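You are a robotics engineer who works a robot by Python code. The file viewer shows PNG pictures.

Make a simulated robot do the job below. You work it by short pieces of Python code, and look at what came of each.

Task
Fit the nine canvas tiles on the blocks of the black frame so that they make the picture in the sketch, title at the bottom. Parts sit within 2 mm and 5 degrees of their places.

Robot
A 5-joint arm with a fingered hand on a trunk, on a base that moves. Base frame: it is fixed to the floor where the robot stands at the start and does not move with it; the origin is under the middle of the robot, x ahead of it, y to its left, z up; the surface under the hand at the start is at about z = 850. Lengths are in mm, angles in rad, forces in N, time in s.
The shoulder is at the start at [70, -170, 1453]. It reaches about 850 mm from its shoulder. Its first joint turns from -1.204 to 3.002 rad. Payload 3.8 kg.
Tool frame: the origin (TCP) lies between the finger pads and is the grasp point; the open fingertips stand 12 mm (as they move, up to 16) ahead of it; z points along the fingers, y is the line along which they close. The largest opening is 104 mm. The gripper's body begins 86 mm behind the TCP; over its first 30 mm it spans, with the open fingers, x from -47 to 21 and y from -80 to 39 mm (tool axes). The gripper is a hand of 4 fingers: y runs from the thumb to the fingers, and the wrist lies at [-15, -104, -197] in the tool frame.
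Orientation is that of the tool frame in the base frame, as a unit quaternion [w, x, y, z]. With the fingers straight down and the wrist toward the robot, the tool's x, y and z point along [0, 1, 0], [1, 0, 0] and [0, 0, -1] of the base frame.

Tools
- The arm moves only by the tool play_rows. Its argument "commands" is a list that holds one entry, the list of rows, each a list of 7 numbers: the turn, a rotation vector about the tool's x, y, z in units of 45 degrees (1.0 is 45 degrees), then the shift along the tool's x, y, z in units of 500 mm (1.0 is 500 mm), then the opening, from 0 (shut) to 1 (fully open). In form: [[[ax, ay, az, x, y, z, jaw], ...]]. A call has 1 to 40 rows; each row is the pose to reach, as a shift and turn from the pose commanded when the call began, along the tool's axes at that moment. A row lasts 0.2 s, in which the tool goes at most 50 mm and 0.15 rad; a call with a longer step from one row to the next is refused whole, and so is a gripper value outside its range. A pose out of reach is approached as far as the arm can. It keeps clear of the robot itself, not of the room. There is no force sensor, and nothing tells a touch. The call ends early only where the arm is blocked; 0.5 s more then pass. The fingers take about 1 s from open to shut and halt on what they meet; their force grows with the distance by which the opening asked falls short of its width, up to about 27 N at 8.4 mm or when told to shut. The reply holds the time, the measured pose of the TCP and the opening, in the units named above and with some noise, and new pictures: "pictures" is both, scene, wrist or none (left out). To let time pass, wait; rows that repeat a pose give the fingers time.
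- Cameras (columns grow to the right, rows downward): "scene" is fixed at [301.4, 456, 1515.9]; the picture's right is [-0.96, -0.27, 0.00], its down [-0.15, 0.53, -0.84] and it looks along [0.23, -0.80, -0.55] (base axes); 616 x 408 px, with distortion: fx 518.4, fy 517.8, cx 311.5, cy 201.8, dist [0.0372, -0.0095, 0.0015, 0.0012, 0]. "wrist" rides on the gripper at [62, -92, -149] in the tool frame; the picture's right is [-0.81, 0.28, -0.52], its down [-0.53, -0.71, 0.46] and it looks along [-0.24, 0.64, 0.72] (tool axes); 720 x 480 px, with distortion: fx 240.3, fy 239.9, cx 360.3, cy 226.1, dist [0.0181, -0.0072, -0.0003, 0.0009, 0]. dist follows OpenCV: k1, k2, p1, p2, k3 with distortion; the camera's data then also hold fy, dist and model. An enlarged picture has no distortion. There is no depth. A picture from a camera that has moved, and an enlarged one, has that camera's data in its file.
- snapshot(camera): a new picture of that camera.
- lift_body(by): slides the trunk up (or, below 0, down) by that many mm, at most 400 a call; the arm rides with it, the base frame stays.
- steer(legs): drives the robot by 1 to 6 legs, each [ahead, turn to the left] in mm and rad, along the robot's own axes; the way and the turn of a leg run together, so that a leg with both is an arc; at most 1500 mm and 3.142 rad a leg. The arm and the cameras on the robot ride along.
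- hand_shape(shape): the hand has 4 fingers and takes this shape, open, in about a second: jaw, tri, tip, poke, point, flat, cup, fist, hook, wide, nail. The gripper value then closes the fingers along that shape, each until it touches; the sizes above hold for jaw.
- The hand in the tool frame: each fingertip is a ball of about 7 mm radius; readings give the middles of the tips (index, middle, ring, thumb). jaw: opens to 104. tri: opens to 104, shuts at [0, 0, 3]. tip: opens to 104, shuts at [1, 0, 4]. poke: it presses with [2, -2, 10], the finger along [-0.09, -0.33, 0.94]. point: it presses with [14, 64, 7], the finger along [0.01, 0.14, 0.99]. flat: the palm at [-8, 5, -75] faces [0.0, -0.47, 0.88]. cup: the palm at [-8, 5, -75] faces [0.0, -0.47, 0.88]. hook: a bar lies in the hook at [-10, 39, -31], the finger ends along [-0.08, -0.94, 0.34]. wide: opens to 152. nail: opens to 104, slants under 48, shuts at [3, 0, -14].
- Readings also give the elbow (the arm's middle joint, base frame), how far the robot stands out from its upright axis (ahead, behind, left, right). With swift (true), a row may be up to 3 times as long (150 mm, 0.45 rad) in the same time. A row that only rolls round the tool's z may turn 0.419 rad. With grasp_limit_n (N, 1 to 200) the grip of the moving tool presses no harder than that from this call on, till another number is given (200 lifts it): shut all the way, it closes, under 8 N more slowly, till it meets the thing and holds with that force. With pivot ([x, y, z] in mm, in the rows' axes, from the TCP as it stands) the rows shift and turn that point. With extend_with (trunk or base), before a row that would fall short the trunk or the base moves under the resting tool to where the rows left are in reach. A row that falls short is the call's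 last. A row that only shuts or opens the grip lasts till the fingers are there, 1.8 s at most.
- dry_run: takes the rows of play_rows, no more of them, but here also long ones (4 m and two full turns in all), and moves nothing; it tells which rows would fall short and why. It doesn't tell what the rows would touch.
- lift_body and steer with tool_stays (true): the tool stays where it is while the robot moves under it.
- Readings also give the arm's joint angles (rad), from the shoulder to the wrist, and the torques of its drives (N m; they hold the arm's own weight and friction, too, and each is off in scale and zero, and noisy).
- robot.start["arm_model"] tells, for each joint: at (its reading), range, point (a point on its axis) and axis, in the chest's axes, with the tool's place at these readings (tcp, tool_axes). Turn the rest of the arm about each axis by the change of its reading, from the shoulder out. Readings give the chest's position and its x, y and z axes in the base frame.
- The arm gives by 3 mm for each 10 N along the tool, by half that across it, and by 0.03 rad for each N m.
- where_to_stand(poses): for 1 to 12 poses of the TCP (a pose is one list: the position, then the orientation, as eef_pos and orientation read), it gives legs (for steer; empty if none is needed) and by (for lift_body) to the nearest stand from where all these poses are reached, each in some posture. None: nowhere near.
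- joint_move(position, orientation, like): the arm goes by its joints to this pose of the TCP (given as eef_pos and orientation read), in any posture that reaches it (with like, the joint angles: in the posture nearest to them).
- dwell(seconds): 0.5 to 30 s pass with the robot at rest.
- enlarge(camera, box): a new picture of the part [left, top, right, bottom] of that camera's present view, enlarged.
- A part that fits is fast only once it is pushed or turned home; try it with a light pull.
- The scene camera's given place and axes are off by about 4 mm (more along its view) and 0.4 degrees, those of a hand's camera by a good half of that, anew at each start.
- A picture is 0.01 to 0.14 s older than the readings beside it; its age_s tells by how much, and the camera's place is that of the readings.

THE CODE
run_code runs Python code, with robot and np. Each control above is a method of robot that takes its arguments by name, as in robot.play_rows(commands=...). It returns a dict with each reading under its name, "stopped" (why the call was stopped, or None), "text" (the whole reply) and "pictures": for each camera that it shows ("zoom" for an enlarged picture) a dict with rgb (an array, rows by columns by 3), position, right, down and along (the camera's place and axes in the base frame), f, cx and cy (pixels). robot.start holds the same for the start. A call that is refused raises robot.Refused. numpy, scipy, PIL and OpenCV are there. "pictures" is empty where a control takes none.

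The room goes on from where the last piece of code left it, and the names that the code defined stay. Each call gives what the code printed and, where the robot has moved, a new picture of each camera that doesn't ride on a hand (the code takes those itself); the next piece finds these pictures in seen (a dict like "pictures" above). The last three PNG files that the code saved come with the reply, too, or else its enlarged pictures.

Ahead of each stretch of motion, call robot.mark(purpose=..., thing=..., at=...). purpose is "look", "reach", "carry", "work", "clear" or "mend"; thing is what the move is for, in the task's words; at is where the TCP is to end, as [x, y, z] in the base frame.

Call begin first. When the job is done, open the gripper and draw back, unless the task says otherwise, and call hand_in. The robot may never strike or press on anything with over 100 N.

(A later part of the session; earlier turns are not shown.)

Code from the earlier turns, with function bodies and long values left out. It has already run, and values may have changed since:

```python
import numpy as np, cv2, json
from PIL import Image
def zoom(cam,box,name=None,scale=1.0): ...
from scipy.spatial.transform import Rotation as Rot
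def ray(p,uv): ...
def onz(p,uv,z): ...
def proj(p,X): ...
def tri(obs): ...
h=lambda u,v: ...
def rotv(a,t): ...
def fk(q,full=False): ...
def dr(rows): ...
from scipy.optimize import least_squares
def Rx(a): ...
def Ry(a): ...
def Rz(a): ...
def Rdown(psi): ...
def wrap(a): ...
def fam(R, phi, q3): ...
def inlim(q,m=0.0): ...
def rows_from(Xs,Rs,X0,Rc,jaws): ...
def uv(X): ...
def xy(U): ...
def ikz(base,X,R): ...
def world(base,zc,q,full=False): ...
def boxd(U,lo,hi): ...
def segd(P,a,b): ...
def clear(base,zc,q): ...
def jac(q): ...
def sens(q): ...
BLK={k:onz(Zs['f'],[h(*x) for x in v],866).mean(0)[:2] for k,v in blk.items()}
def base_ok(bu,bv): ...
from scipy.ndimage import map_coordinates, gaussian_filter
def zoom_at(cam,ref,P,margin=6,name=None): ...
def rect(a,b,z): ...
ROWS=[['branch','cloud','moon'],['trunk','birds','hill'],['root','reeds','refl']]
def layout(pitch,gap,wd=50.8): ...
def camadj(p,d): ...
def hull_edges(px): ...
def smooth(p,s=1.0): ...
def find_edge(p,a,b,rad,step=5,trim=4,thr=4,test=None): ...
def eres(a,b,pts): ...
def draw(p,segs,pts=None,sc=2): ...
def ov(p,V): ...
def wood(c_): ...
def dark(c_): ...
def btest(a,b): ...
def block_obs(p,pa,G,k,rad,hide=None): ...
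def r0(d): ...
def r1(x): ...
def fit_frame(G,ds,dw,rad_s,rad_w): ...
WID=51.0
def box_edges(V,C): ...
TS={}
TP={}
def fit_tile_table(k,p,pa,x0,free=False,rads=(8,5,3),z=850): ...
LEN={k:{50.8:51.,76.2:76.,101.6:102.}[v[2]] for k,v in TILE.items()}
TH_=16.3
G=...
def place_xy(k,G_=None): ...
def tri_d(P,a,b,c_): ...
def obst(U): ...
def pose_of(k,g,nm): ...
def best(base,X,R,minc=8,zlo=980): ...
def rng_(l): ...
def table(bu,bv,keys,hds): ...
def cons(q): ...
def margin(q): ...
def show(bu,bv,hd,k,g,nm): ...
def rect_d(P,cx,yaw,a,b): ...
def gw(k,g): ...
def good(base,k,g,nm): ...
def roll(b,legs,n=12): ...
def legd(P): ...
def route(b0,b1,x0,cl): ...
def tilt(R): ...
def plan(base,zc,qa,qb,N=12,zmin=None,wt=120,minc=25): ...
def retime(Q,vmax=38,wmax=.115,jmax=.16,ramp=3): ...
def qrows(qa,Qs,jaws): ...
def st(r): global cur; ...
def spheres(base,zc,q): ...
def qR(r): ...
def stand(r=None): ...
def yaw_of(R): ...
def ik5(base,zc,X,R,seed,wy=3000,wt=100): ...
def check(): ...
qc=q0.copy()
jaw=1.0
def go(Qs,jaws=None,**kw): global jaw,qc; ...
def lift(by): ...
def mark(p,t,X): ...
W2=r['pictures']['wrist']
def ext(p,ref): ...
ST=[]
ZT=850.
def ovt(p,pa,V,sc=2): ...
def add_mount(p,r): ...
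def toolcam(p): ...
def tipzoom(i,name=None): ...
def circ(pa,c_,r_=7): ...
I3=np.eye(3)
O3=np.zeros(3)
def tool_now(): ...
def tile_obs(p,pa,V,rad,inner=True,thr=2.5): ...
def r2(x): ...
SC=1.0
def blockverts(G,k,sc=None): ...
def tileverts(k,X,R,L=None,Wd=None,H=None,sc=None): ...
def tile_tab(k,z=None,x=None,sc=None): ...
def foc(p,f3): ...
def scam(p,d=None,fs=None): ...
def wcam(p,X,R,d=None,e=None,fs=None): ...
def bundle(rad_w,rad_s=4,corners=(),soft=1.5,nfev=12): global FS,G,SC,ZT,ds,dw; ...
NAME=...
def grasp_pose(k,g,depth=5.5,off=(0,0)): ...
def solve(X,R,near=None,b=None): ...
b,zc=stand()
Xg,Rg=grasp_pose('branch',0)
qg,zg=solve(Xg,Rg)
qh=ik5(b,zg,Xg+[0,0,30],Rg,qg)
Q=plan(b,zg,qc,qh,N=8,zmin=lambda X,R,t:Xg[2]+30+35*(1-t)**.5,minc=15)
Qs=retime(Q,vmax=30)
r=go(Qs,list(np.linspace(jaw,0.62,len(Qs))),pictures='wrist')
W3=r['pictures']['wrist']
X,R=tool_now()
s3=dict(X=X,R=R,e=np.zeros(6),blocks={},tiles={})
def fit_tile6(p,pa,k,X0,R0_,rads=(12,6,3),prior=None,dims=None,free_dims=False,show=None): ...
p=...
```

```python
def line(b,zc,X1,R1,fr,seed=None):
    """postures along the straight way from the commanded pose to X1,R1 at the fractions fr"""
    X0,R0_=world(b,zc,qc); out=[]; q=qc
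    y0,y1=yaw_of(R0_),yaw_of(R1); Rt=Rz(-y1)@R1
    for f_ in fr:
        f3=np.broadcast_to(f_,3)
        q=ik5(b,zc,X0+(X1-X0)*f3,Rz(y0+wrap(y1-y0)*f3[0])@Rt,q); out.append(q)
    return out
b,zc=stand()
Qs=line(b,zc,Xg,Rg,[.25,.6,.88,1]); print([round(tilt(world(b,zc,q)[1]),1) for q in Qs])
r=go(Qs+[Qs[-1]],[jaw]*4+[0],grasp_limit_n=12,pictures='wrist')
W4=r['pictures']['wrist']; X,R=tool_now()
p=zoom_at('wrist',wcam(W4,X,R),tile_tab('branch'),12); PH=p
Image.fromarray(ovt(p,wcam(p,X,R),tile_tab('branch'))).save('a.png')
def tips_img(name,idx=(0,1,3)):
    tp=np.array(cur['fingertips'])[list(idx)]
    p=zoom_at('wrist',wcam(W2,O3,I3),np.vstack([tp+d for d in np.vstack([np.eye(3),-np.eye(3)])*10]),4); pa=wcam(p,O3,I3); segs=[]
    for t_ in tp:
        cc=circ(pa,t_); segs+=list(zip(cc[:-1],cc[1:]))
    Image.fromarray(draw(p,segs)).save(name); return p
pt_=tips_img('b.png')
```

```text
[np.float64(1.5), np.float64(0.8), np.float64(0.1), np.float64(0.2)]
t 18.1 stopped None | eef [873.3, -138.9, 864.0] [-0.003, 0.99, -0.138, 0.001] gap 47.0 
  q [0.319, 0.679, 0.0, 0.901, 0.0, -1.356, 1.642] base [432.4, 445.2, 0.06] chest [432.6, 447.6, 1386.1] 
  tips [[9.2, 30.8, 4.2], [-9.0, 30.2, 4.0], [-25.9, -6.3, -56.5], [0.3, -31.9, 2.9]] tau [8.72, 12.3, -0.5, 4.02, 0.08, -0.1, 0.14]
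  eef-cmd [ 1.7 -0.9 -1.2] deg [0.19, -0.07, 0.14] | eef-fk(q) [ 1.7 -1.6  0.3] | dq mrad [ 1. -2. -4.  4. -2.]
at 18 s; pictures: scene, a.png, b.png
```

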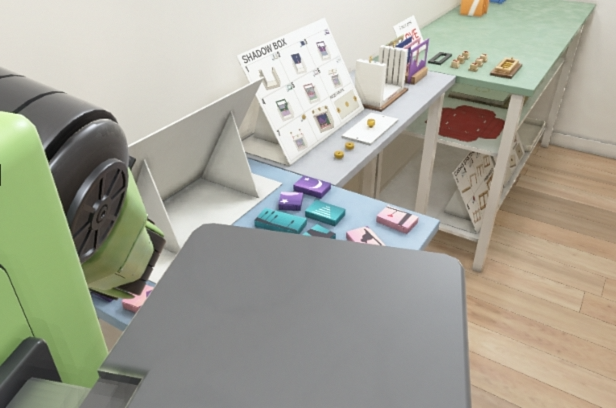

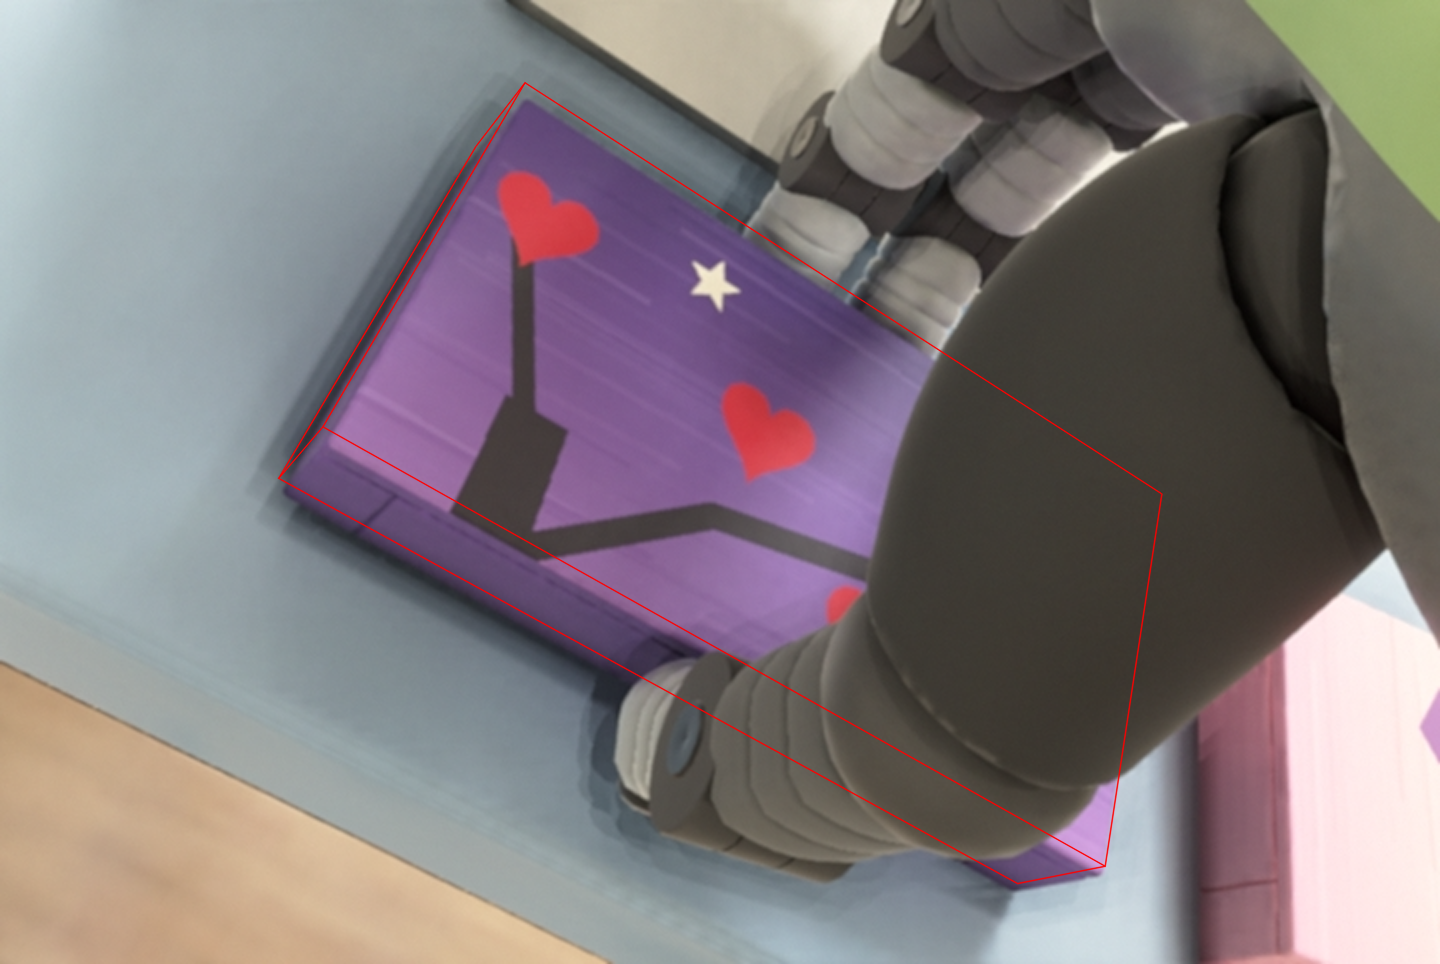

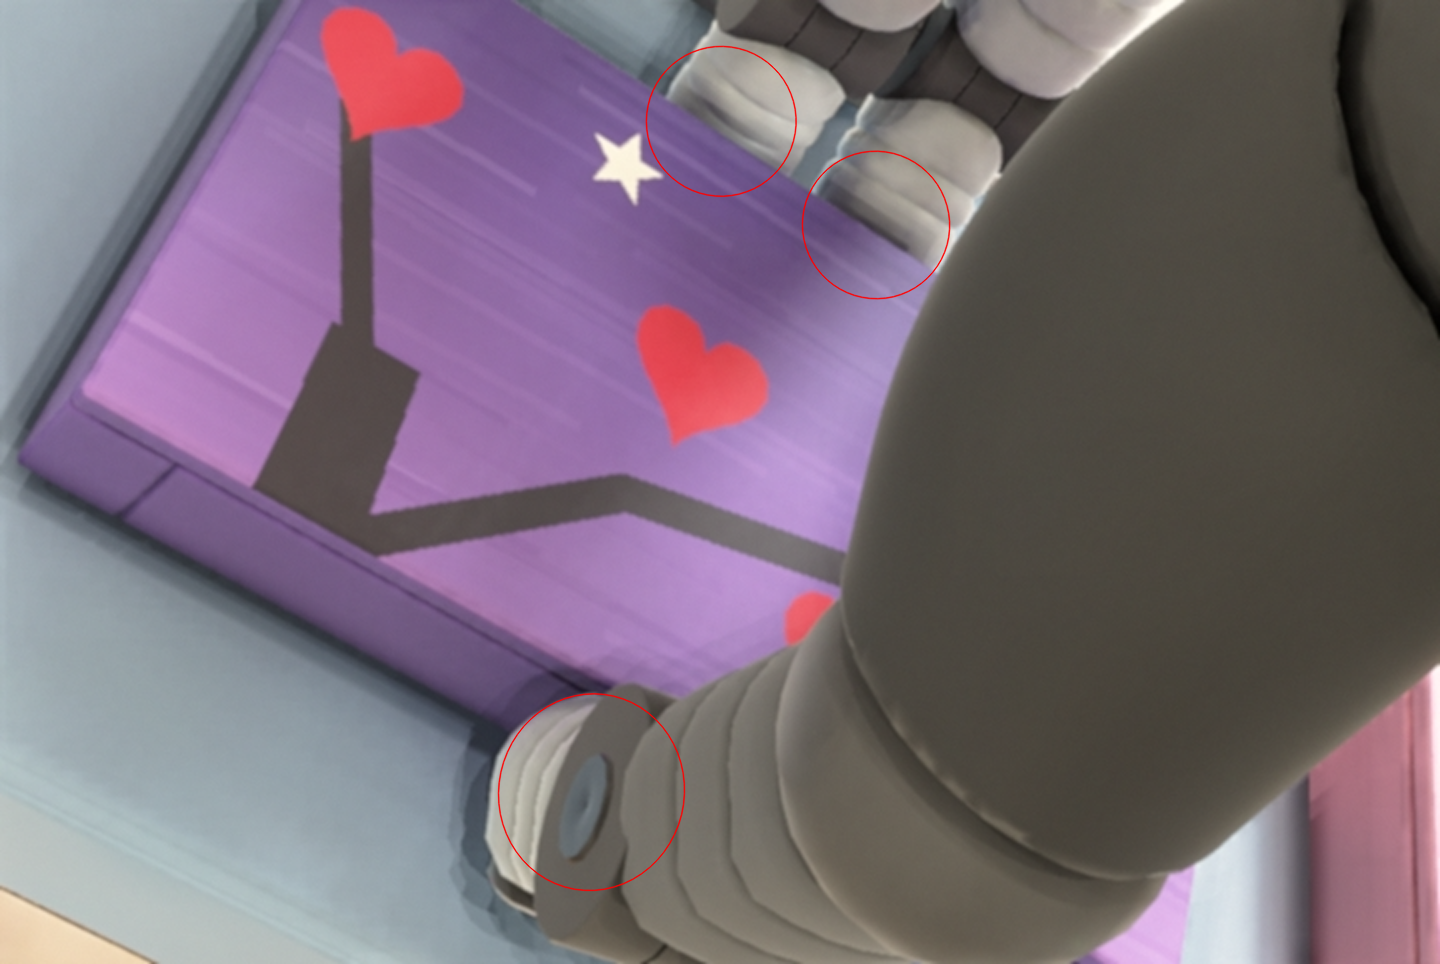

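```python
TD={k:np.array([{51.:50.45,76.:75.45,102.:101.3}[LEN[k]],50.45,16.3]) for k in LEN}
def tv(k,X,R): return tileverts(k,X,R,*TD[k],sc=1)
def top_obs(p,pa,V,rad,thr=2.5,bottom=False):
    px=proj(pa,V)
    return [(i,j,pts) for (i,j),c_ in box_edges(V,pa['position']).items() if i>=4 or (c_==1 and (j>=4 or bottom)) for pts in [find_edge(p,px[i],px[j],rad,thr=thr,trim=max(5,rad*.7))] if len(pts)>=3]
def fit_t(p,pa,k,X0,R0_,prior,rads=(14,7,3),show=None,bottom=False):
    x=np.zeros(6); sg=np.array(prior,float)
    def VV(x): return tv(k,X0+x[3:6],Rot.from_rotvec(x[:3]).as_matrix()@R0_)
    for rad in rads:
        obs=top_obs(p,pa,VV(x),rad,bottom=bottom)
        def res(y):
            px=proj(pa,VV(y)); e=np.concatenate([eres(px[i],px[j],pts) for i,j,pts in obs])/(rad/3+.2)
            return np.r_[np.sign(e)*np.sqrt(np.log1p(e*e))*.6*max(1,rad/4),y/sg]
        x=least_squares(res,x,x_scale=[.01]*3+[1]*3).x
    px=proj(pa,VV(x)); es={(i,j):eres(px[i],px[j],pts) for i,j,pts in obs}; e=np.concatenate(list(es.values()))
    if show: Image.fromarray(draw(p,[(px[i],px[j]) for i,j in box_edges(VV(x),pa['position'])],np.vstack([o[2] for o in obs]))).save(show)
    return X0+x[3:6],Rot.from_rotvec(x[:3]).as_matrix()@R0_,(round(float(np.median(abs(e))),2),{a:int((abs(b)<1).sum()) for a,b in es.items()})
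def rel(X,R,Xt,Rt): return R.T@(Xt-X),R.T@Rt
def desc(Xh,Rh,g):
    Rn=Rdown(np.radians(g)).T
    return f'in hand: top middle {np.round(Xh+Rh@[0,0,16.3],2).tolist()} turn deg {np.degrees(Rot.from_matrix(Rh@Rn.T).as_rotvec()).round(2).tolist()}'
Xh,Rh=rel(X,R,np.r_[TP['branch'][:2],ZT],Rz(np.radians(TP['branch'][2]))); print(desc(Xh,Rh,0))
Xh,Rh,inf=fit_t(PH,wcam(PH,O3,I3),'branch',Xh,Rh,[.01,.01,.05,5,5,5],show='a.png'); print(desc(Xh,Rh,0),inf)
print('tile bottom z by readings',(X+R@Xh)[2])
def put_pose(k,Xh,Rh,up=0.0,G_=None):
    G_=G if G_ is None else G_
    R=Rz(np.radians(G_[2]))@Rh.T; return place_xy(k,G_)+[0,0,up]-R@Xh,R
b,zc=stand(); Xp,Rp=put_pose('branch',Xh,Rh); qp,zp=solve(Xp,Rp); print(Xp,np.round(qp,2).tolist(),zp,zc,cons(qp))
for dz in (30,50,70,80): print(dz,clear(b,zc+dz,qc))
```

```text
in hand: top middle [-0.86, 0.08, -2.98] turn deg [-0.31, -0.02, 0.14]
in hand: top middle [-0.63, -1.25, -2.64] turn deg [-0.16, -0.38, 0.12] (0.18, {(4, 5): 31, (5, 6): 48, (6, 7): 9, (4, 7): 49, (0, 4): 0, (2, 6): 7})
tile bottom z by readings 850.1762535013794
[ 662.7 -121.2  873.2] [-0.85, 1.06, 0.0, 1.25, 0.0, 0.14, 1.28] 1435.6934999791079 1386.1 (np.float64(1.4985399906761832), np.float64(1.8197149935914836), np.float64(0.2828204256571107), np.float64(107.40060451200247))
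30 21.984907029412135
50 16.131881952033567
70 12.64893843417963
80 10.905726370592042
at 18 s; pictures: a.png
```

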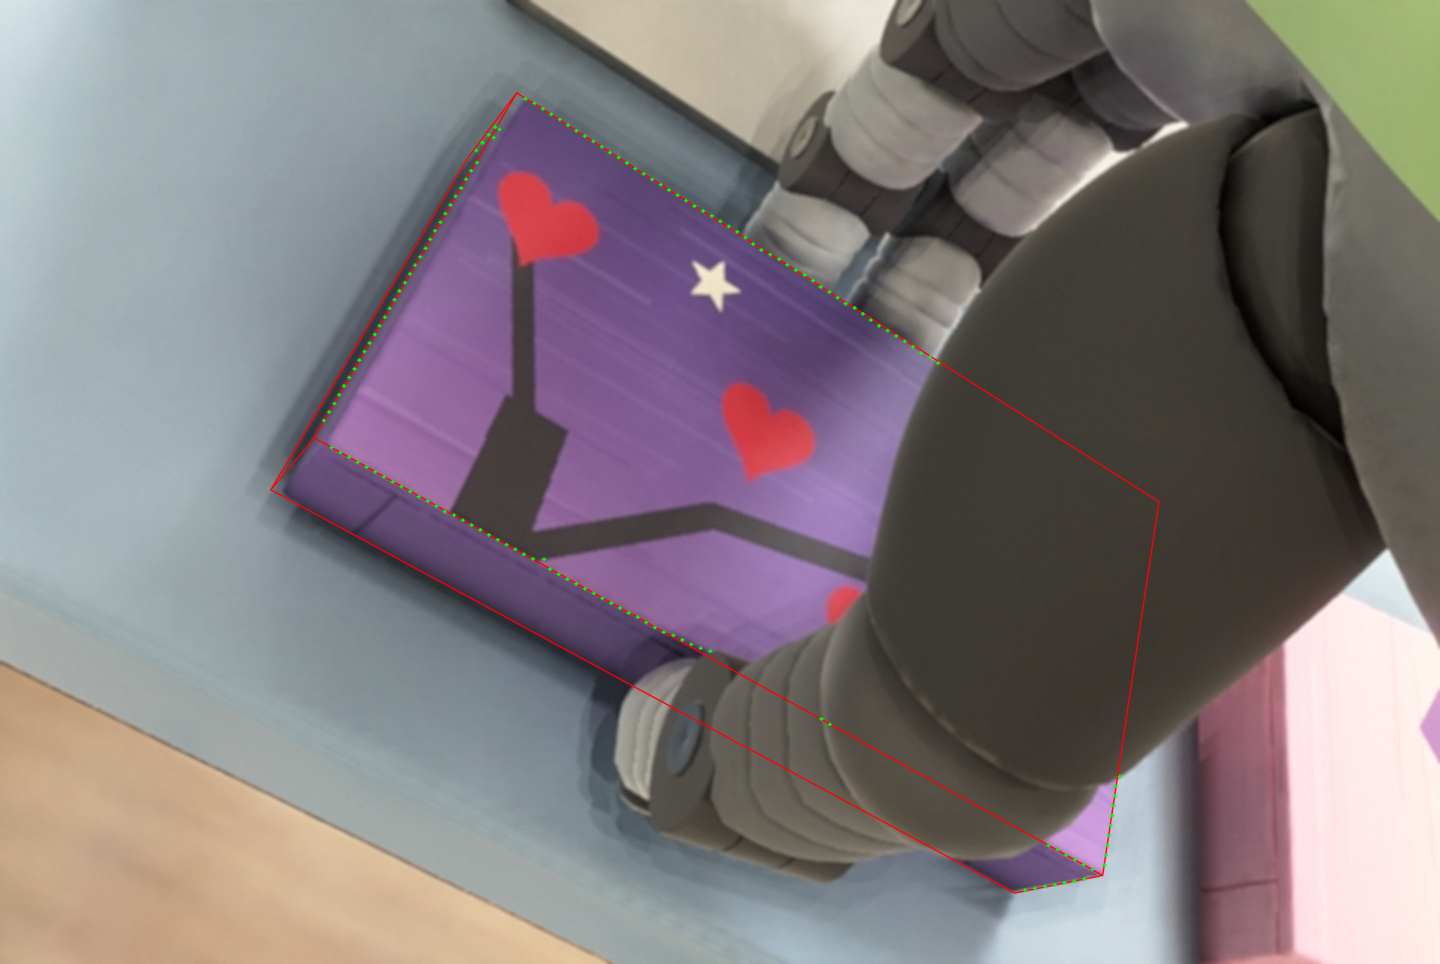

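```python
PAT={}; ims=[]
for k in TP:
    p=TS[k]; pa=scam(p)
    Xt,Rt,inf=fit_t(p,pa,k,np.r_[TP[k][:2],ZT],Rz(np.radians(TP[k][2])),[1e-4,1e-4,.02,2,2,.01],rads=(4,2.5))
    L,Wd,H=TD[k]; s=8
    bb,aa=np.meshgrid(L/2-(np.arange(int(L*s))+.5)/s,Wd/2-(np.arange(int(Wd*s))+.5)/s)
    px=proj(pa,np.c_[aa.ravel(),bb.ravel(),np.full(aa.size,H)]@Rt.T+Xt)
    tex=np.stack([map_coordinates(p['rgb'][...,c_].astype(float),[px[:,1],px[:,0]],order=3) for c_ in range(3)],-1).reshape(*aa.shape,3)
    gx=gaussian_filter(tex,(1.8,1.8,0),order=(0,1,0)); gy=gaussian_filter(tex,(1.8,1.8,0),order=(1,0,0))
    A_,B_,C_=(gx*gx).sum(-1),(gy*gy).sum(-1),(gx*gy).sum(-1); an=.5*np.arctan2(2*C_,A_-B_); mag=np.sqrt((A_+B_)/2+np.hypot((A_-B_)/2,C_))
    yy,xx=np.nonzero(mag>7); m=(yy>10)&(xx>10)&(yy<aa.shape[0]-11)&(xx<aa.shape[1]-11); yy,xx=yy[m],xx[m]
    nx,ny=np.cos(an[yy,xx]),np.sin(an[yy,xx]); m0=mag[yy,xx]
    m1=map_coordinates(mag,[yy+ny,xx+nx],order=1); m2=map_coordinates(mag,[yy-ny,xx-nx],order=1); ok=(m0>=m1)&(m0>=m2)
    d=.5*(m2-m1)/(m2-2*m0+m1-1e-9); P=np.c_[xx+d*nx,yy+d*ny][ok]; N_=np.c_[nx,ny][ok]
    col=(gx[yy,xx]*nx[:,None]+gy[yy,xx]*ny[:,None])[ok]; col/=np.linalg.norm(col,axis=1,keepdims=True)
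    sel=np.unique((P//7).astype(int),axis=0,return_index=True)[1]; P,N_,col=P[sel],N_[sel],col[sel]
    PAT[k]=dict(P=np.c_[Wd/2-(P[:,1]+.5)/s,L/2-(P[:,0]+.5)/s,np.full(len(P),H)],N=np.c_[-N_[:,1],-N_[:,0],np.zeros(len(P))],col=col,tex=tex.clip(0,255).astype(np.uint8))
    print(k,len(P),Xt[:2]-TP[k][:2],inf[0])
def pat_obs(p,pa,k,X,R,rad):
    m=PAT[k]; im=smooth(p); P=m['P']@R.T+X; Tn=np.cross([0,0,1.],m['N'])@R.T
    a=proj(pa,P); t=proj(pa,P+Tn*.1)-a; t/=np.linalg.norm(t,axis=1,keepdims=True); n=np.c_[t[:,1],-t[:,0]]
    n*=np.sign(((proj(pa,P+m['N']@R.T*.1)-a)*n).sum(1))[:,None]
    o=np.arange(-rad-1,rad+1.01,.5); S_=a[:,None]+o[None,:,None]*n[:,None]
    I=np.stack([map_coordinates(im[...,c_],[S_[...,1],S_[...,0]],order=1,mode='nearest') for c_ in range(3)],-1)
    g=(I[:,4:]-I[:,:-4])/2; sc=(g*m['col'][:,None]).sum(-1); sc=np.where(sc>.8*np.linalg.norm(g,axis=-1),sc,0)
    j=sc.argmax(1); i=np.arange(len(j)); ok=(j>0)&(j<sc.shape[1]-1)&(sc[i,j]>5)&(a>3).all(1)&(a<np.array(im.shape[1::-1])-4).all(1)
    i,j=i[ok],j[ok]; d=.5*(sc[i,j-1]-sc[i,j+1])/(sc[i,j-1]-2*sc[i,j]+sc[i,j+1]-1e-9)
    return i,S_[i,j+2]+(d*.5)[:,None]*n[i],n[i]
def top_obs(p,pa,V,rad,thr=2.5,bottom=False):
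    px=proj(pa,V); out=[]
    for (i,j),c_ in box_edges(V,pa['position']).items():
        if not(i>=4 or (c_==1 and (j>=4 or bottom))): continue
        if i>=4 and c_==2 and abs(eres(px[i],px[j],(px[i-4]+px[j-4])[None]/2)[0])<rad*2+8: continue
        pts=find_edge(p,px[i],px[j],rad,thr=thr,trim=max(5,rad*.7))
        if len(pts)>=3: out.append((i,j,pts))
    return out
def fit_t(p,pa,k,X0,R0_,prior,rads=(14,7,3),show=None,bottom=False):
    x=np.zeros(6); sg=np.array(prior,float)
    def XR(x): return X0+x[3:6],Rot.from_rotvec(x[:3]).as_matrix()@R0_
    for rad in rads:
        obs=top_obs(p,pa,tv(k,*XR(x)),rad,bottom=bottom); ii,pp_,nn=pat_obs(p,pa,k,*XR(x),rad)
        def err(y):
            X_,R_=XR(y); px=proj(pa,tv(k,X_,R_))
            return [((proj(pa,PAT[k]['P'][ii]@R_.T+X_)-pp_)*nn).sum(1) if len(ii) else np.zeros(0)]+[eres(px[i],px[j],pts) for i,j,pts in obs]
        def res(y):
            e=np.concatenate(err(y))/(rad/3+.2)
            return np.r_[np.sign(e)*np.sqrt(np.log1p(e*e))*.6*max(1,rad/4),y/sg]
        x=least_squares(res,x,x_scale=[.01]*3+[1]*3).x
    es=err(x); V=tv(k,*XR(x)); px=proj(pa,V)
    if show: Image.fromarray(draw(p,[(px[i],px[j]) for i,j in box_edges(V,pa['position'])],np.vstack([pp_]+[o[2] for o in obs]))).save(show)
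    return *XR(x),(round(float(np.median(abs(np.concatenate(es)))),2),[f'{int((abs(b)<1.2).sum())}/{len(b)}' for b in es])
Xh,Rh,inf=fit_t(PH,wcam(PH,O3,I3),'branch',Xh,Rh,[.01,.01,.05,5,5,5],show='a.png'); print(desc(Xh,Rh,0),inf)
print('tile bottom z by readings',(X+R@Xh)[2])
rowsim=[np.hstack([np.pad(PAT[k]['tex'],((20,20),(20,20),(0,0))) for k in r_]) for r_ in ROWS]; wmin=min(a.shape[1] for a in rowsim)
Image.fromarray(np.vstack([a[:,:wmin] for a in rowsim])).resize((1000,690)).save('b.png')
```

```text
moon 292 [ 0.  -0.1] 0.19
cloud 175 [ 0.1 -0.5] 0.47
refl 350 [-0.  -0.1] 0.14
reeds 467 [-0.  -0.1] 0.18
root 120 [ 0.1 -0.2] 0.39
trunk 321 [ 0.  -0.1] 0.12
birds 503 [-0.1  0.1] 0.18
branch 561 [-0.1  0. ] 0.18
hill 93 [0.1 0.1] 0.23
in hand: top middle [-2.66, -0.58, -1.33] turn deg [-0.84, 0.59, -0.3] (0.19, ['383/383', '48/52', '10/10', '48/48', '0/6', '7/7'])
tile bottom z by readings 848.8637056515768
at 18 s; pictures: a.png, b.png
```

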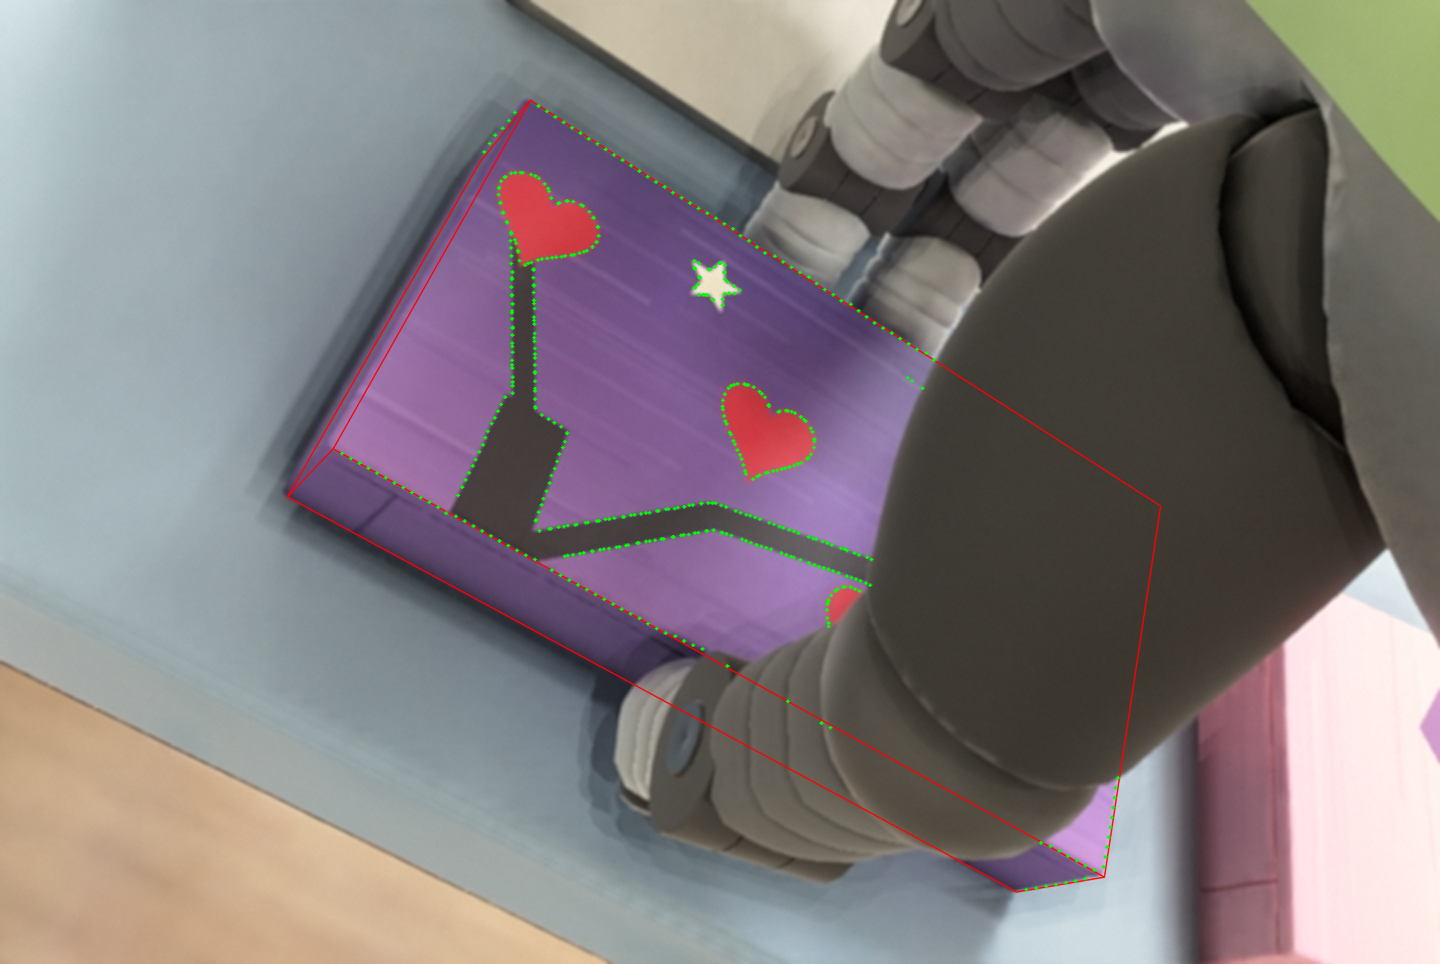

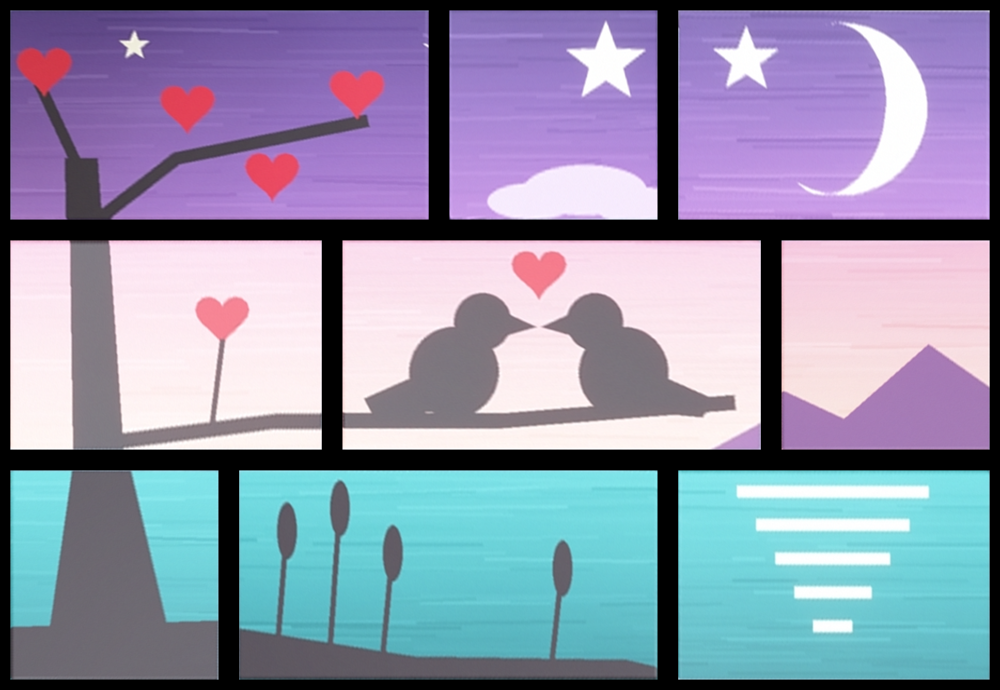

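```python
def carry_plan(b,zc,qa,qb,k,Xh,Rh,N=10,extra=22,minc=14):
    Vh=tv(k,Xh,Rh)[:4]
    Xa,Ra=world(b,zc,qa); Xb,Rb=world(b,zc,qb)
    za=(Vh@Ra.T+Xa)[:,2].min(); zb=(Vh@Rb.T+Xb)[:,2].min()
    def zmin(X,R,t):
        da=np.linalg.norm((X-Xa)[:2]); db=np.linalg.norm((X-Xb)[:2])
        need=min(877+extra,za+da*1.2,zb+db*.7)
        return need-(Vh@R.T)[:,2].min()
    Q=plan(b,zc,qa,qb,N=N,zmin=zmin,minc=minc); Qs=retime(Q,vmax=32,wmax=.11)
    for q in Qs:
        X,R=world(b,zc,q); print(' ',uv(X)[0].round(0),'tilt',round(tilt(R)),'yaw',round(np.degrees(yaw_of(R))),'low',round((Vh@R.T+X)[:,2].min()),'clr',round(clear(b,zc,q)))
    return Qs
Xp,Rp=put_pose('branch',Xh,Rh); qp,zp=solve(Xp,Rp); print(zp)
Qs=carry_plan(b,zp+21,qc,qp,'branch',Xh,Rh)
```

```text
1437.4470343677494
  [876.  94. 935.] tilt 1 yaw -104 low 918 clr 12
  [874.  91. 931.] tilt 2 yaw -100 low 913 clr 12
  [871.  86. 926.] tilt 4 yaw -95 low 906 clr 13
  [867.  81. 923.] tilt 6 yaw -89 low 902 clr 13
  [862.  76. 922.] tilt 7 yaw -83 low 900 clr 15
  [856.  71. 922.] tilt 9 yaw -78 low 899 clr 18
  [850.  67. 922.] tilt 10 yaw -72 low 899 clr 23
  [842.  64. 922.] tilt 11 yaw -66 low 899 clr 28
  [832.  61. 922.] tilt 11 yaw -60 low 900 clr 35
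  [822.  60. 923.] tilt 11 yaw -54 low 901 clr 41
  [811.  58. 923.] tilt 11 yaw -48 low 902 clr 49
  [799.  58. 924.] tilt 10 yaw -42 low 904 clr 58
  [786.  58. 924.] tilt 9 yaw -36 low 904 clr 65
  [770.  58. 923.] tilt 7 yaw -30 low 904 clr 72
  [752.  58. 921.] tilt 6 yaw -25 low 902 clr 81
  [728.  59. 916.] tilt 3 yaw -19 low 898 clr 74
  [699.  59. 907.] tilt 1 yaw -15 low 891 clr 63
  [680.  59. 900.] tilt 1 yaw -14 low 884 clr 55
  [671.  59. 896.] tilt 1 yaw -13 low 881 clr 51
at 18 s; pictures: none, as the robot has not moved
```

```python
mark('carry',NAME['branch'],Xp)
lift(zp+21-zc)
r=go(Qs,pictures='wrist')
W5=r['pictures']['wrist']; Image.fromarray(W5['rgb']).resize((1440,960),Image.LANCZOS).save('a.png')
X,R=tool_now()
p=zoom_at('wrist',wcam(W5,O3,I3),tv('branch',Xh,Rh),12)
Xh2,Rh2,inf=fit_t(p,wcam(p,O3,I3),'branch',Xh,Rh,[.02,.02,.05,5,5,5],show='b.png'); print(desc(Xh2,Rh2,0),inf)
```

```text
t 19.5 stopped None | eef [873.0, -138.9, 935.7] [-0.002, 0.99, -0.138, 0.0] gap 45.5 
  q [0.318, 0.681, 0.0, 0.904, 0.0, -1.358, 1.642] base [432.4, 445.2, 0.06] chest [433.7, 446.6, 1457.6] 
  tips [[9.4, 29.5, 3.6], [-7.9, 29.1, 4.0], [-24.8, -5.0, -65.0], [0.1, -30.6, 3.0]] tau [8.5, 13.03, -0.47, 4.37, 0.08, -0.19, 0.13]
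  eef-cmd [ 0.3  0.1 -1. ] deg [0.09, 0.06, 0.14] | eef-fk(q) [ 0.4  0.2 -0.6] | dq mrad [-0. -0. -1.  2. -2.]
t 23.9 stopped None | eef [663.7, -119.6, 893.9] [-0.003, 0.784, 0.621, -0.008] gap 45.3 
  q [-0.864, 1.065, 0.0, 1.279, 0.0, 0.089, 1.288] base [432.4, 445.2, 0.06] chest [433.6, 446.6, 1457.6] 
  tips [[7.9, 28.5, 4.1], [-9.6, 29.2, 4.6], [-25.1, -4.4, -65.8], [0.7, -32.5, 2.8]] tau [-2.78, 10.96, -0.47, 0.44, 0.08, 0.03, 0.2]
  eef-cmd [ 0.2  0.6 -0.9] deg [0.1, -0.02, -0.1] | eef-fk(q) [ 0.5  0.  -0.9] | dq mrad [-2.  1.  3. -2.  2.]
in hand: top middle [-2.45, -0.26, -1.91] turn deg [-0.45, -0.24, 0.87] (0.12, ['381/381', '51/53', '0/12', '45/45', '0/5', '0/6'])
at 24 s; pictures: scene, a.png, b.png
```

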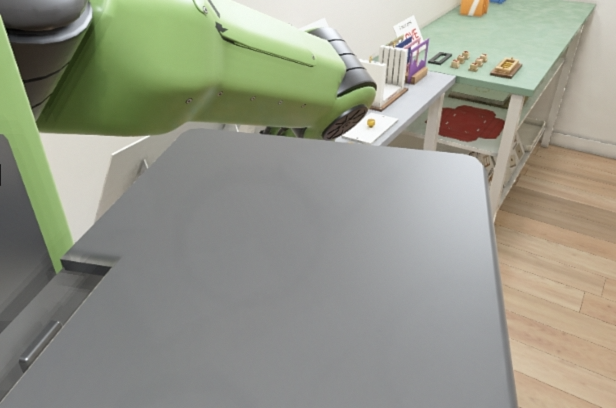

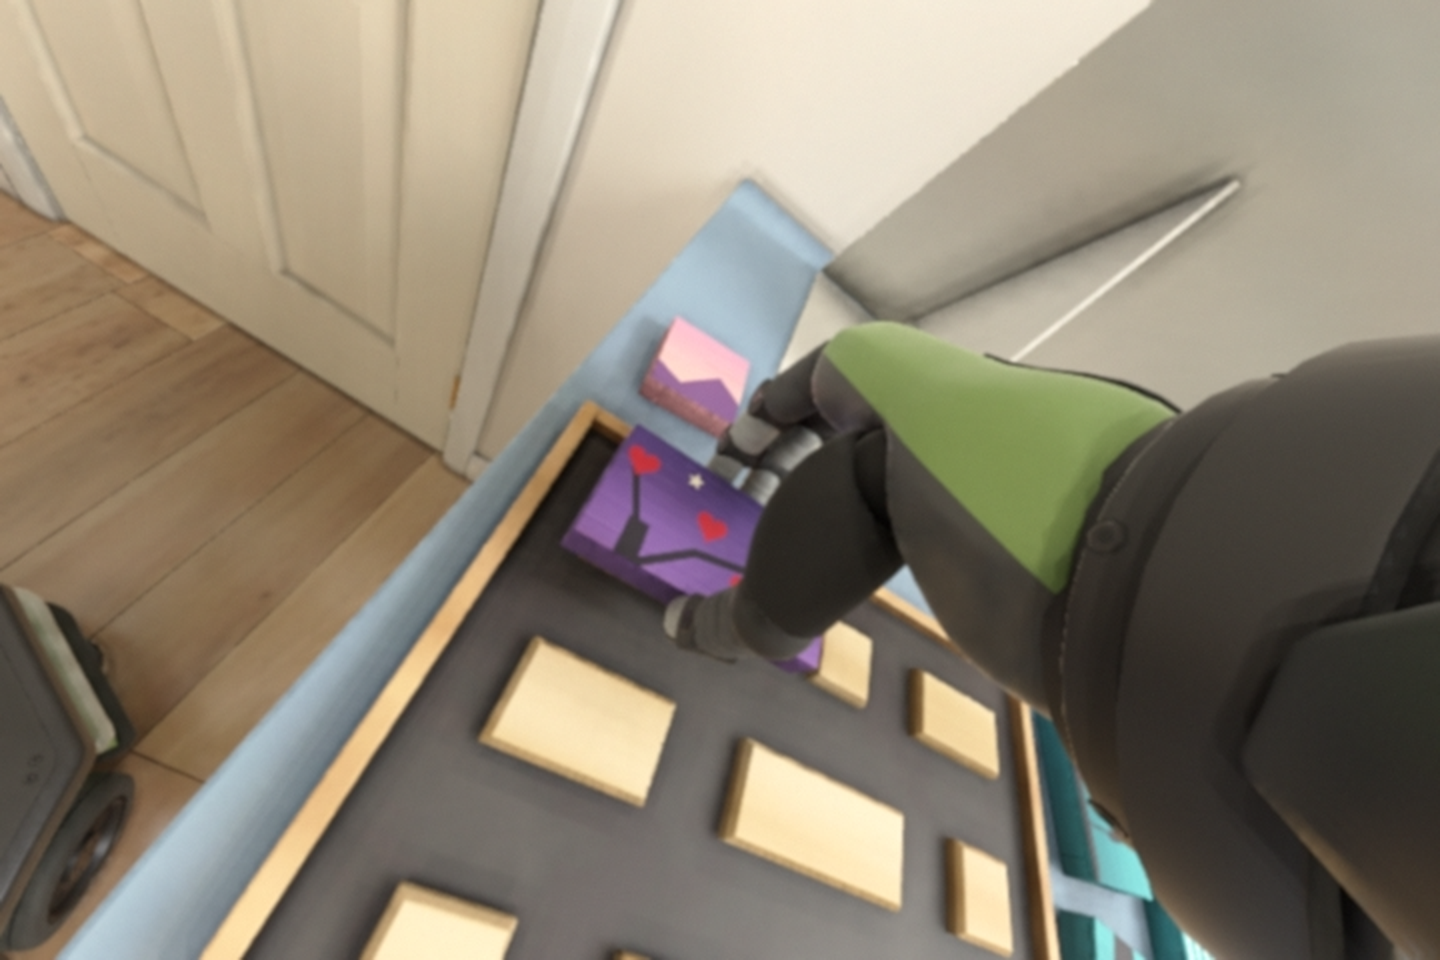

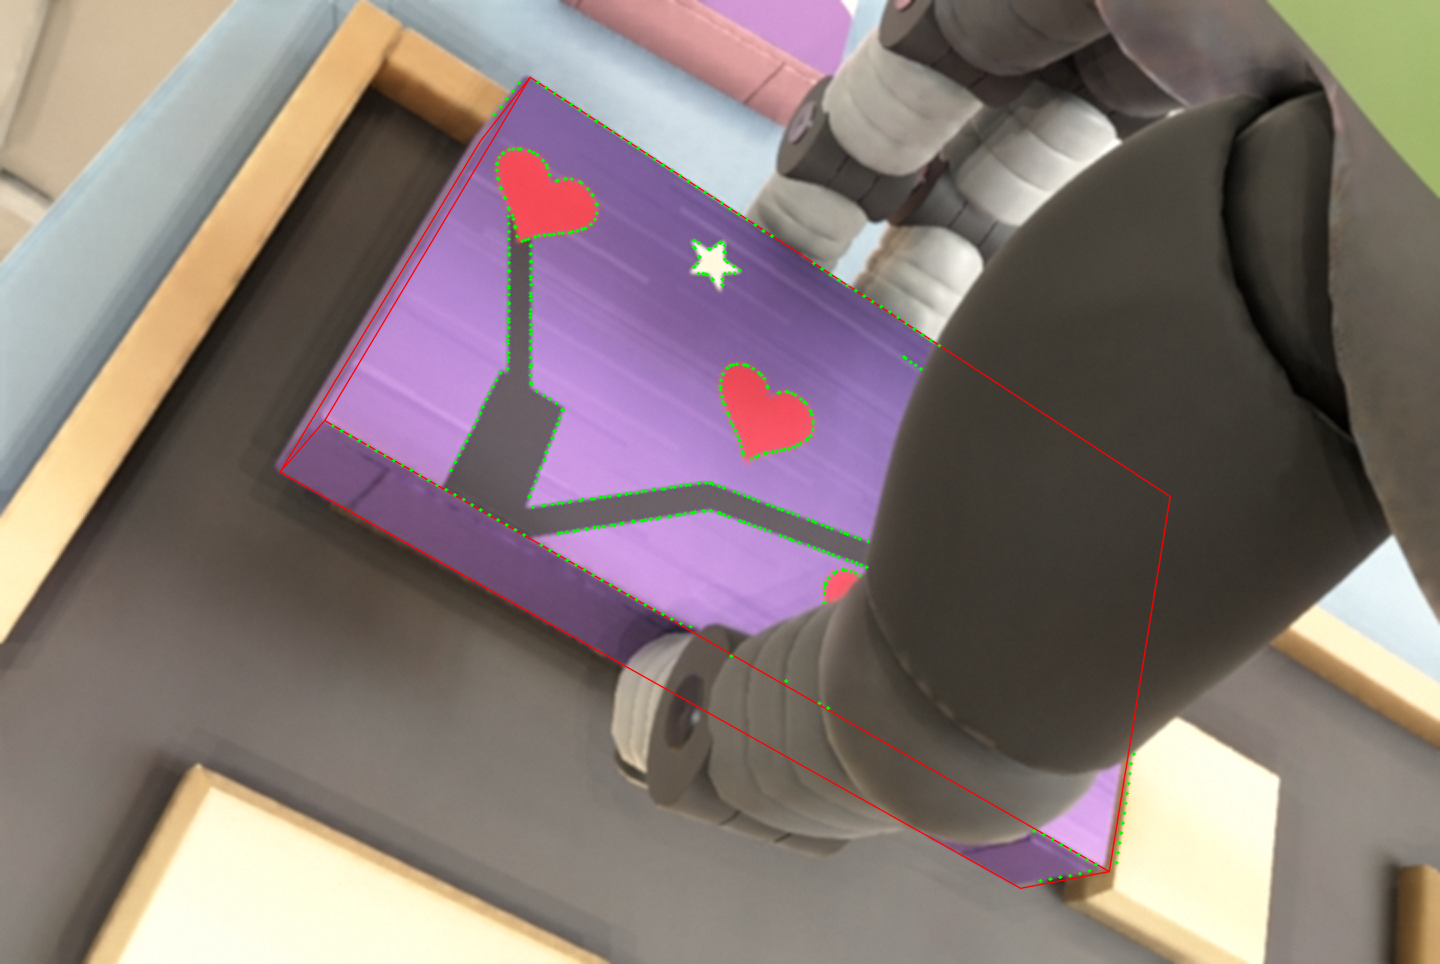

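```python
DONE=[]
def visible(pa,P,m=4):
    px=proj(pa,P); c_=(P-pa['position'])@pa['along']
    return (c_>30)&(px[:,0]>m)&(px[:,0]<720-m)&(px[:,1]>m)&(px[:,1]<480-m)
HANDPOLY=np.array([(355,235),(380,185),(412,162),(445,158),(500,175),(590,200),(640,180),(720,160),(720,480),(590,480),(535,385),(500,335),(452,285),(410,325),(368,335),(328,322),(330,298),(370,290),(375,255)],np.float32)
def free_pts(pa,P):
    px=proj(pa,P); return visible(pa,P)&np.array([cv2.pointPolygonTest(HANDPOLY,(float(a),float(b)),True)<-2 for a,b in px])
def btest(a,b): return (a[0]-a[2]>25 and a[0]>75) and (b.max()<175 and abs(b[0]-b[2])<24 and b[0]<a[0])
def locate(Wf,skip=(),show=None,e0=None,rads=(14,7,3)):
    X,R=tool_now(); pa=wcam(Wf,X,R); Z={}
    for k in BLK:
        if k in DONE or k in skip: continue
        V=blockverts(G,k); f_=free_pts(pa,V[4:8])
        if f_.sum()>=2:
            px=proj(pa,V)[((V-pa['position'])@pa['along'])>30]; lo=np.maximum(px.min(0)-10,0); hi=np.minimum(px.max(0)+10,[720,480])
            Z[k]=zoom('wrist',[int(lo[0]),int(lo[1]),int(hi[0]),int(hi[1])])
    e=np.zeros(6) if e0 is None else e0; sg=np.array([.004,.004,.015,3,3,2])
    for rad in rads:
        O=[(k,p,block_obs(p,wcam(p,X,R,None,e),G,k,rad*max(1,p['f']/1300))) for k,p in Z.items()]
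        def err(y): return [np.concatenate([eres(px[i],px[j],pts) for i,j,pts in o])*1000/p['f'] if o else np.zeros(0) for k,p,o in O for px in [proj(wcam(p,X,R,None,y),blockverts(G,k))]]
        def res(y):
            r=np.concatenate(err(y))/(rad/3); return np.r_[np.sign(r)*np.sqrt(np.log1p(r*r))*.4*max(1,rad/4),y/sg]
        e=least_squares(res,e,x_scale=[.01]*3+[1]*3).x
    print('  frame fit: e mrad,mm',np.round(e*[1e3,1e3,1e3,1,1,1],2).tolist(),{k:(len(r),round(float(np.median(abs(r))),2)) for (k,_,_),r in zip(O,err(e)) if len(r)})
    if show and O:
        ims=[]
        for k,p,o in O[:6]:
            px=proj(wcam(p,X,R,None,e),blockverts(G,k)); ims.append(cv2.resize(draw(p,[(px[i],px[j]) for i,j in hull_edges(px)],np.vstack([q_[2] for q_ in o]) if o else None,1),(600,400)))
        ims+= [np.zeros_like(ims[0])]*(6-len(ims)); Image.fromarray(np.vstack([np.hstack(ims[:3]),np.hstack(ims[3:])])).save(show)
    return X+e[3:],Rot.from_rotvec(e[:3]).as_matrix()@R,e,Z
def tile_err(k,Xv,Rv,Xh,Rh):
    Xt,Rt=Xv+Rv@Xh,Rv@Rh; Rf=Rz(np.radians(G[2]))
    d=Rf.T@(Xt-place_xy(k)); a=np.degrees(Rot.from_matrix(Rf.T@Rt).as_rotvec())
    print(f'  {k} off its place (up,left,height) mm',np.round(d,2).tolist(),'turn deg',np.round(a,2).tolist()); return d,a
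Xv,Rv,e5,Z5=locate(W5,skip=('branch',),show='a.png')
tile_err('branch',Xv,Rv,Xh2,Rh2); tile_err('branch',Xv,Rv,Xh,Rh)
```

```text
frame fit: e mrad,mm [0.76, 0.59, -0.16, -0.75, -0.24, 0.77] {'moon': (106, 0.22), 'cloud': (82, 0.07), 'hill': (109, 0.27), 'birds': (175, 0.33), 'trunk': (160, 0.4), 'root': (121, 0.3)}
  branch off its place (up,left,height) mm [0.62, -0.67, 21.19] turn deg [-0.74, 0.47, -1.25]
  branch off its place (up,left,height) mm [0.4, -0.65, 20.62] turn deg [0.09, 0.08, -0.1]
at 24 s; pictures: a.png
```

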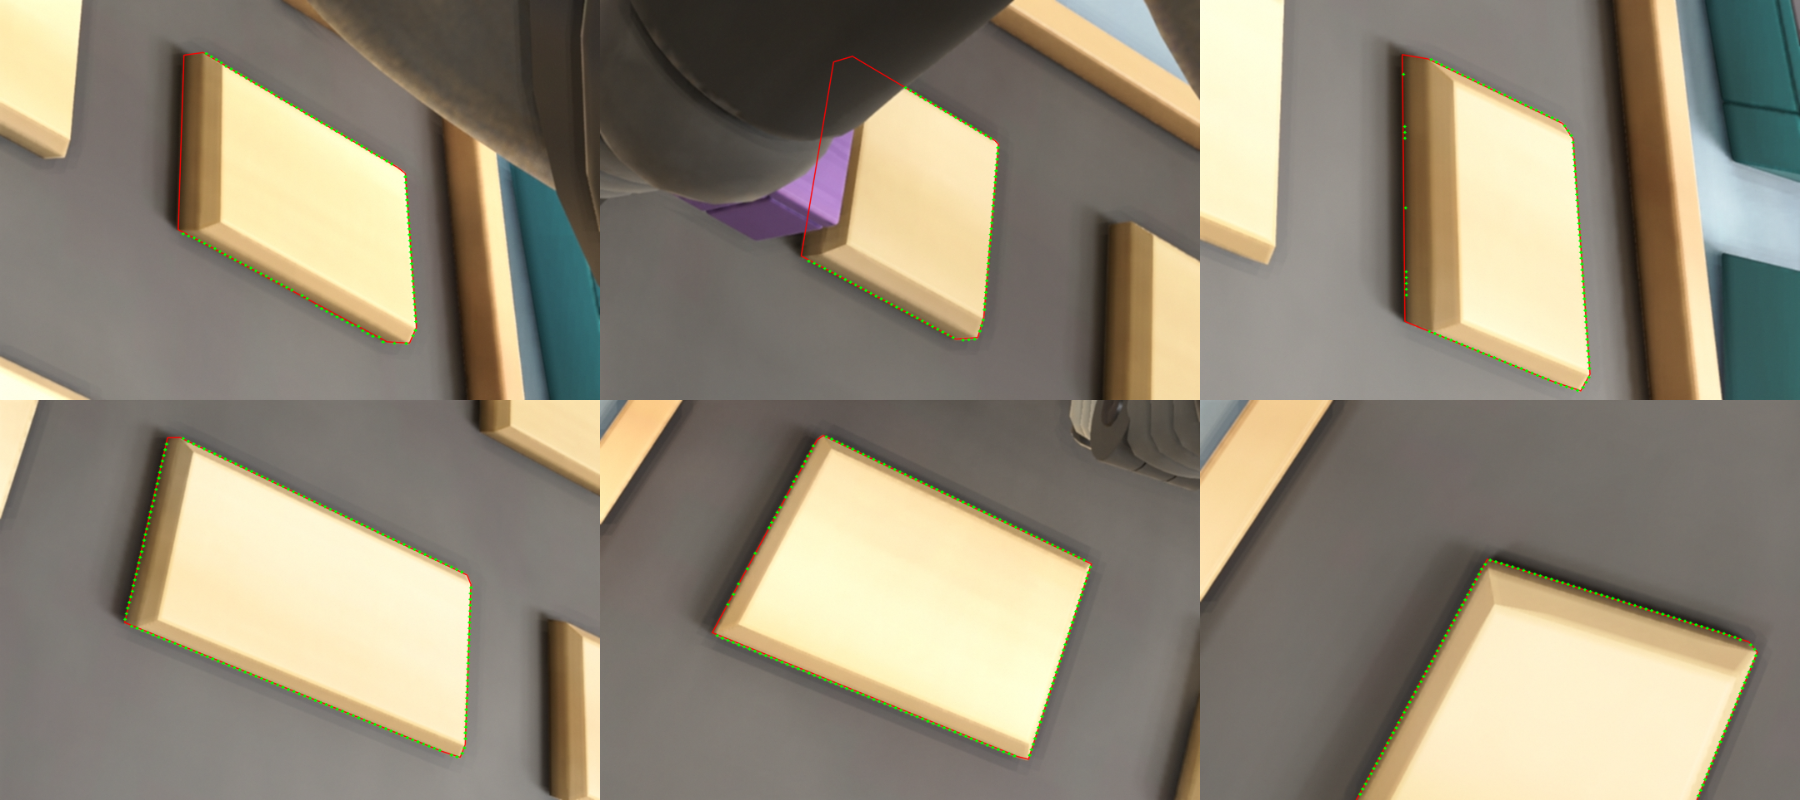

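```python
Xh,Rh=Xh2,Rh2
def aim(k,Xv,Rv,Xh,Rh,up):
    """pose to command so that the held tile comes to its place, 'up' above its seat"""
    b,zc=stand(); Xc,Rc=world(b,zc,qc); Xd,Rd=put_pose(k,Xh,Rh,up)
    return Xc+(Xd-Xv),Rd@Rv.T@Rc
def ik_tile(b,zc,X,R,Xh,seed):
    """as ik5, but the middle of the tile's underside is what comes to its place"""
    P=X+R@Xh; q=ik5(b,zc,X,R,seed)
    for _ in range(2): q=ik5(b,zc,P-world(b,zc,q)[1]@Xh,R,q)
    return q
b,zc=stand(); Xa_,Ra_=aim('branch',Xv,Rv,Xh,Rh,21.0); q1=ik_tile(b,zc,Xa_,Ra_,Xh,qc)
print('left-over tilt',np.degrees(Rot.from_matrix(world(b,zc,q1)[1]@Ra_.T).as_rotvec()).round(2).tolist(),(q1-qc)*1000)
mark('carry',NAME['branch'],put_pose('branch',Xh,Rh)[0])
r=go([q1],pictures='wrist'); W5=r['pictures']['wrist']
def held(Wf,k,Xh,Rh,show=None,prior=[.02,.02,.05,5,5,5],g=0,rads=(14,7,3)):
    p=zoom_at('wrist',wcam(Wf,O3,I3),tv(k,Xh,Rh),12)
    a,b_,inf=fit_t(p,wcam(p,O3,I3),k,Xh,Rh,prior,rads=rads,show=show); print(' ',desc(a,b_,g),inf); return a,b_
Xh,Rh=held(W5,'branch',Xh,Rh,rads=(5,3)); Xv,Rv,e5,_=locate(W5,skip=('branch',),e0=e5,rads=(7,3)); d,a=tile_err('branch',Xv,Rv,Xh,Rh)
if np.hypot(d[0],d[1])<1.0 and abs(a[2])<.7:
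    r=lift(-(d[2]+1.5)); W6=robot.snapshot(camera='wrist')['pictures']['wrist']
    Xh6,Rh6=held(W6,'branch',Xh,Rh,'b.png'); Xv,Rv,e6,_=locate(W6,skip=('branch',),e0=e5); d,a=tile_err('branch',Xv,Rv,Xh6,Rh6)
    Image.fromarray(W6['rgb']).resize((1440,960),Image.LANCZOS).save('a.png')
```

```text
left-over tilt [-0.06, -0.08, -0.0] [  4.6  -5.8   0.  -20.2   0.   42.6 -16.8]
t 24.6 stopped None | eef [662.3, -118.8, 895.0] [-0.003, 0.776, 0.63, 0.0] gap 44.7 
  q [-0.859, 1.059, 0.0, 1.257, 0.0, 0.136, 1.272] base [432.4, 445.2, 0.06] chest [433.4, 446.5, 1457.5] 
  tips [[7.9, 28.5, 4.1], [-9.6, 29.2, 4.6], [-25.1, -4.4, -65.8], [-1.1, -31.4, 2.5]] tau [-2.99, 10.65, -0.53, -0.1, 0.06, 0.23, 0.2]
  eef-cmd [-0.3  0.8  0.5] deg [0.11, -0.03, 0.03] | eef-fk(q) [-0.1  0.1  0.3] | dq mrad [-1.  1.  1.  2.  3.]
  in hand: top middle [-3.2, -0.19, -2.02] turn deg [-0.03, 0.31, -0.69] (0.14, ['381/381', '47/49', '11/13', '45/45', '0/3'])
  frame fit: e mrad,mm [-0.71, 4.31, -0.29, -0.74, -0.57, 1.08] {'moon': (109, 0.17), 'cloud': (83, 0.08), 'hill': (116, 0.33), 'birds': (174, 0.22), 'trunk': (172, 0.37), 'root': (116, 0.28)}
  branch off its place (up,left,height) mm [-0.44, -0.94, 22.05] turn deg [0.48, 0.49, 1.62]
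at 25 s; pictures: scene, 112_zoom.png, 113_zoom.png, 114_zoom.png
```

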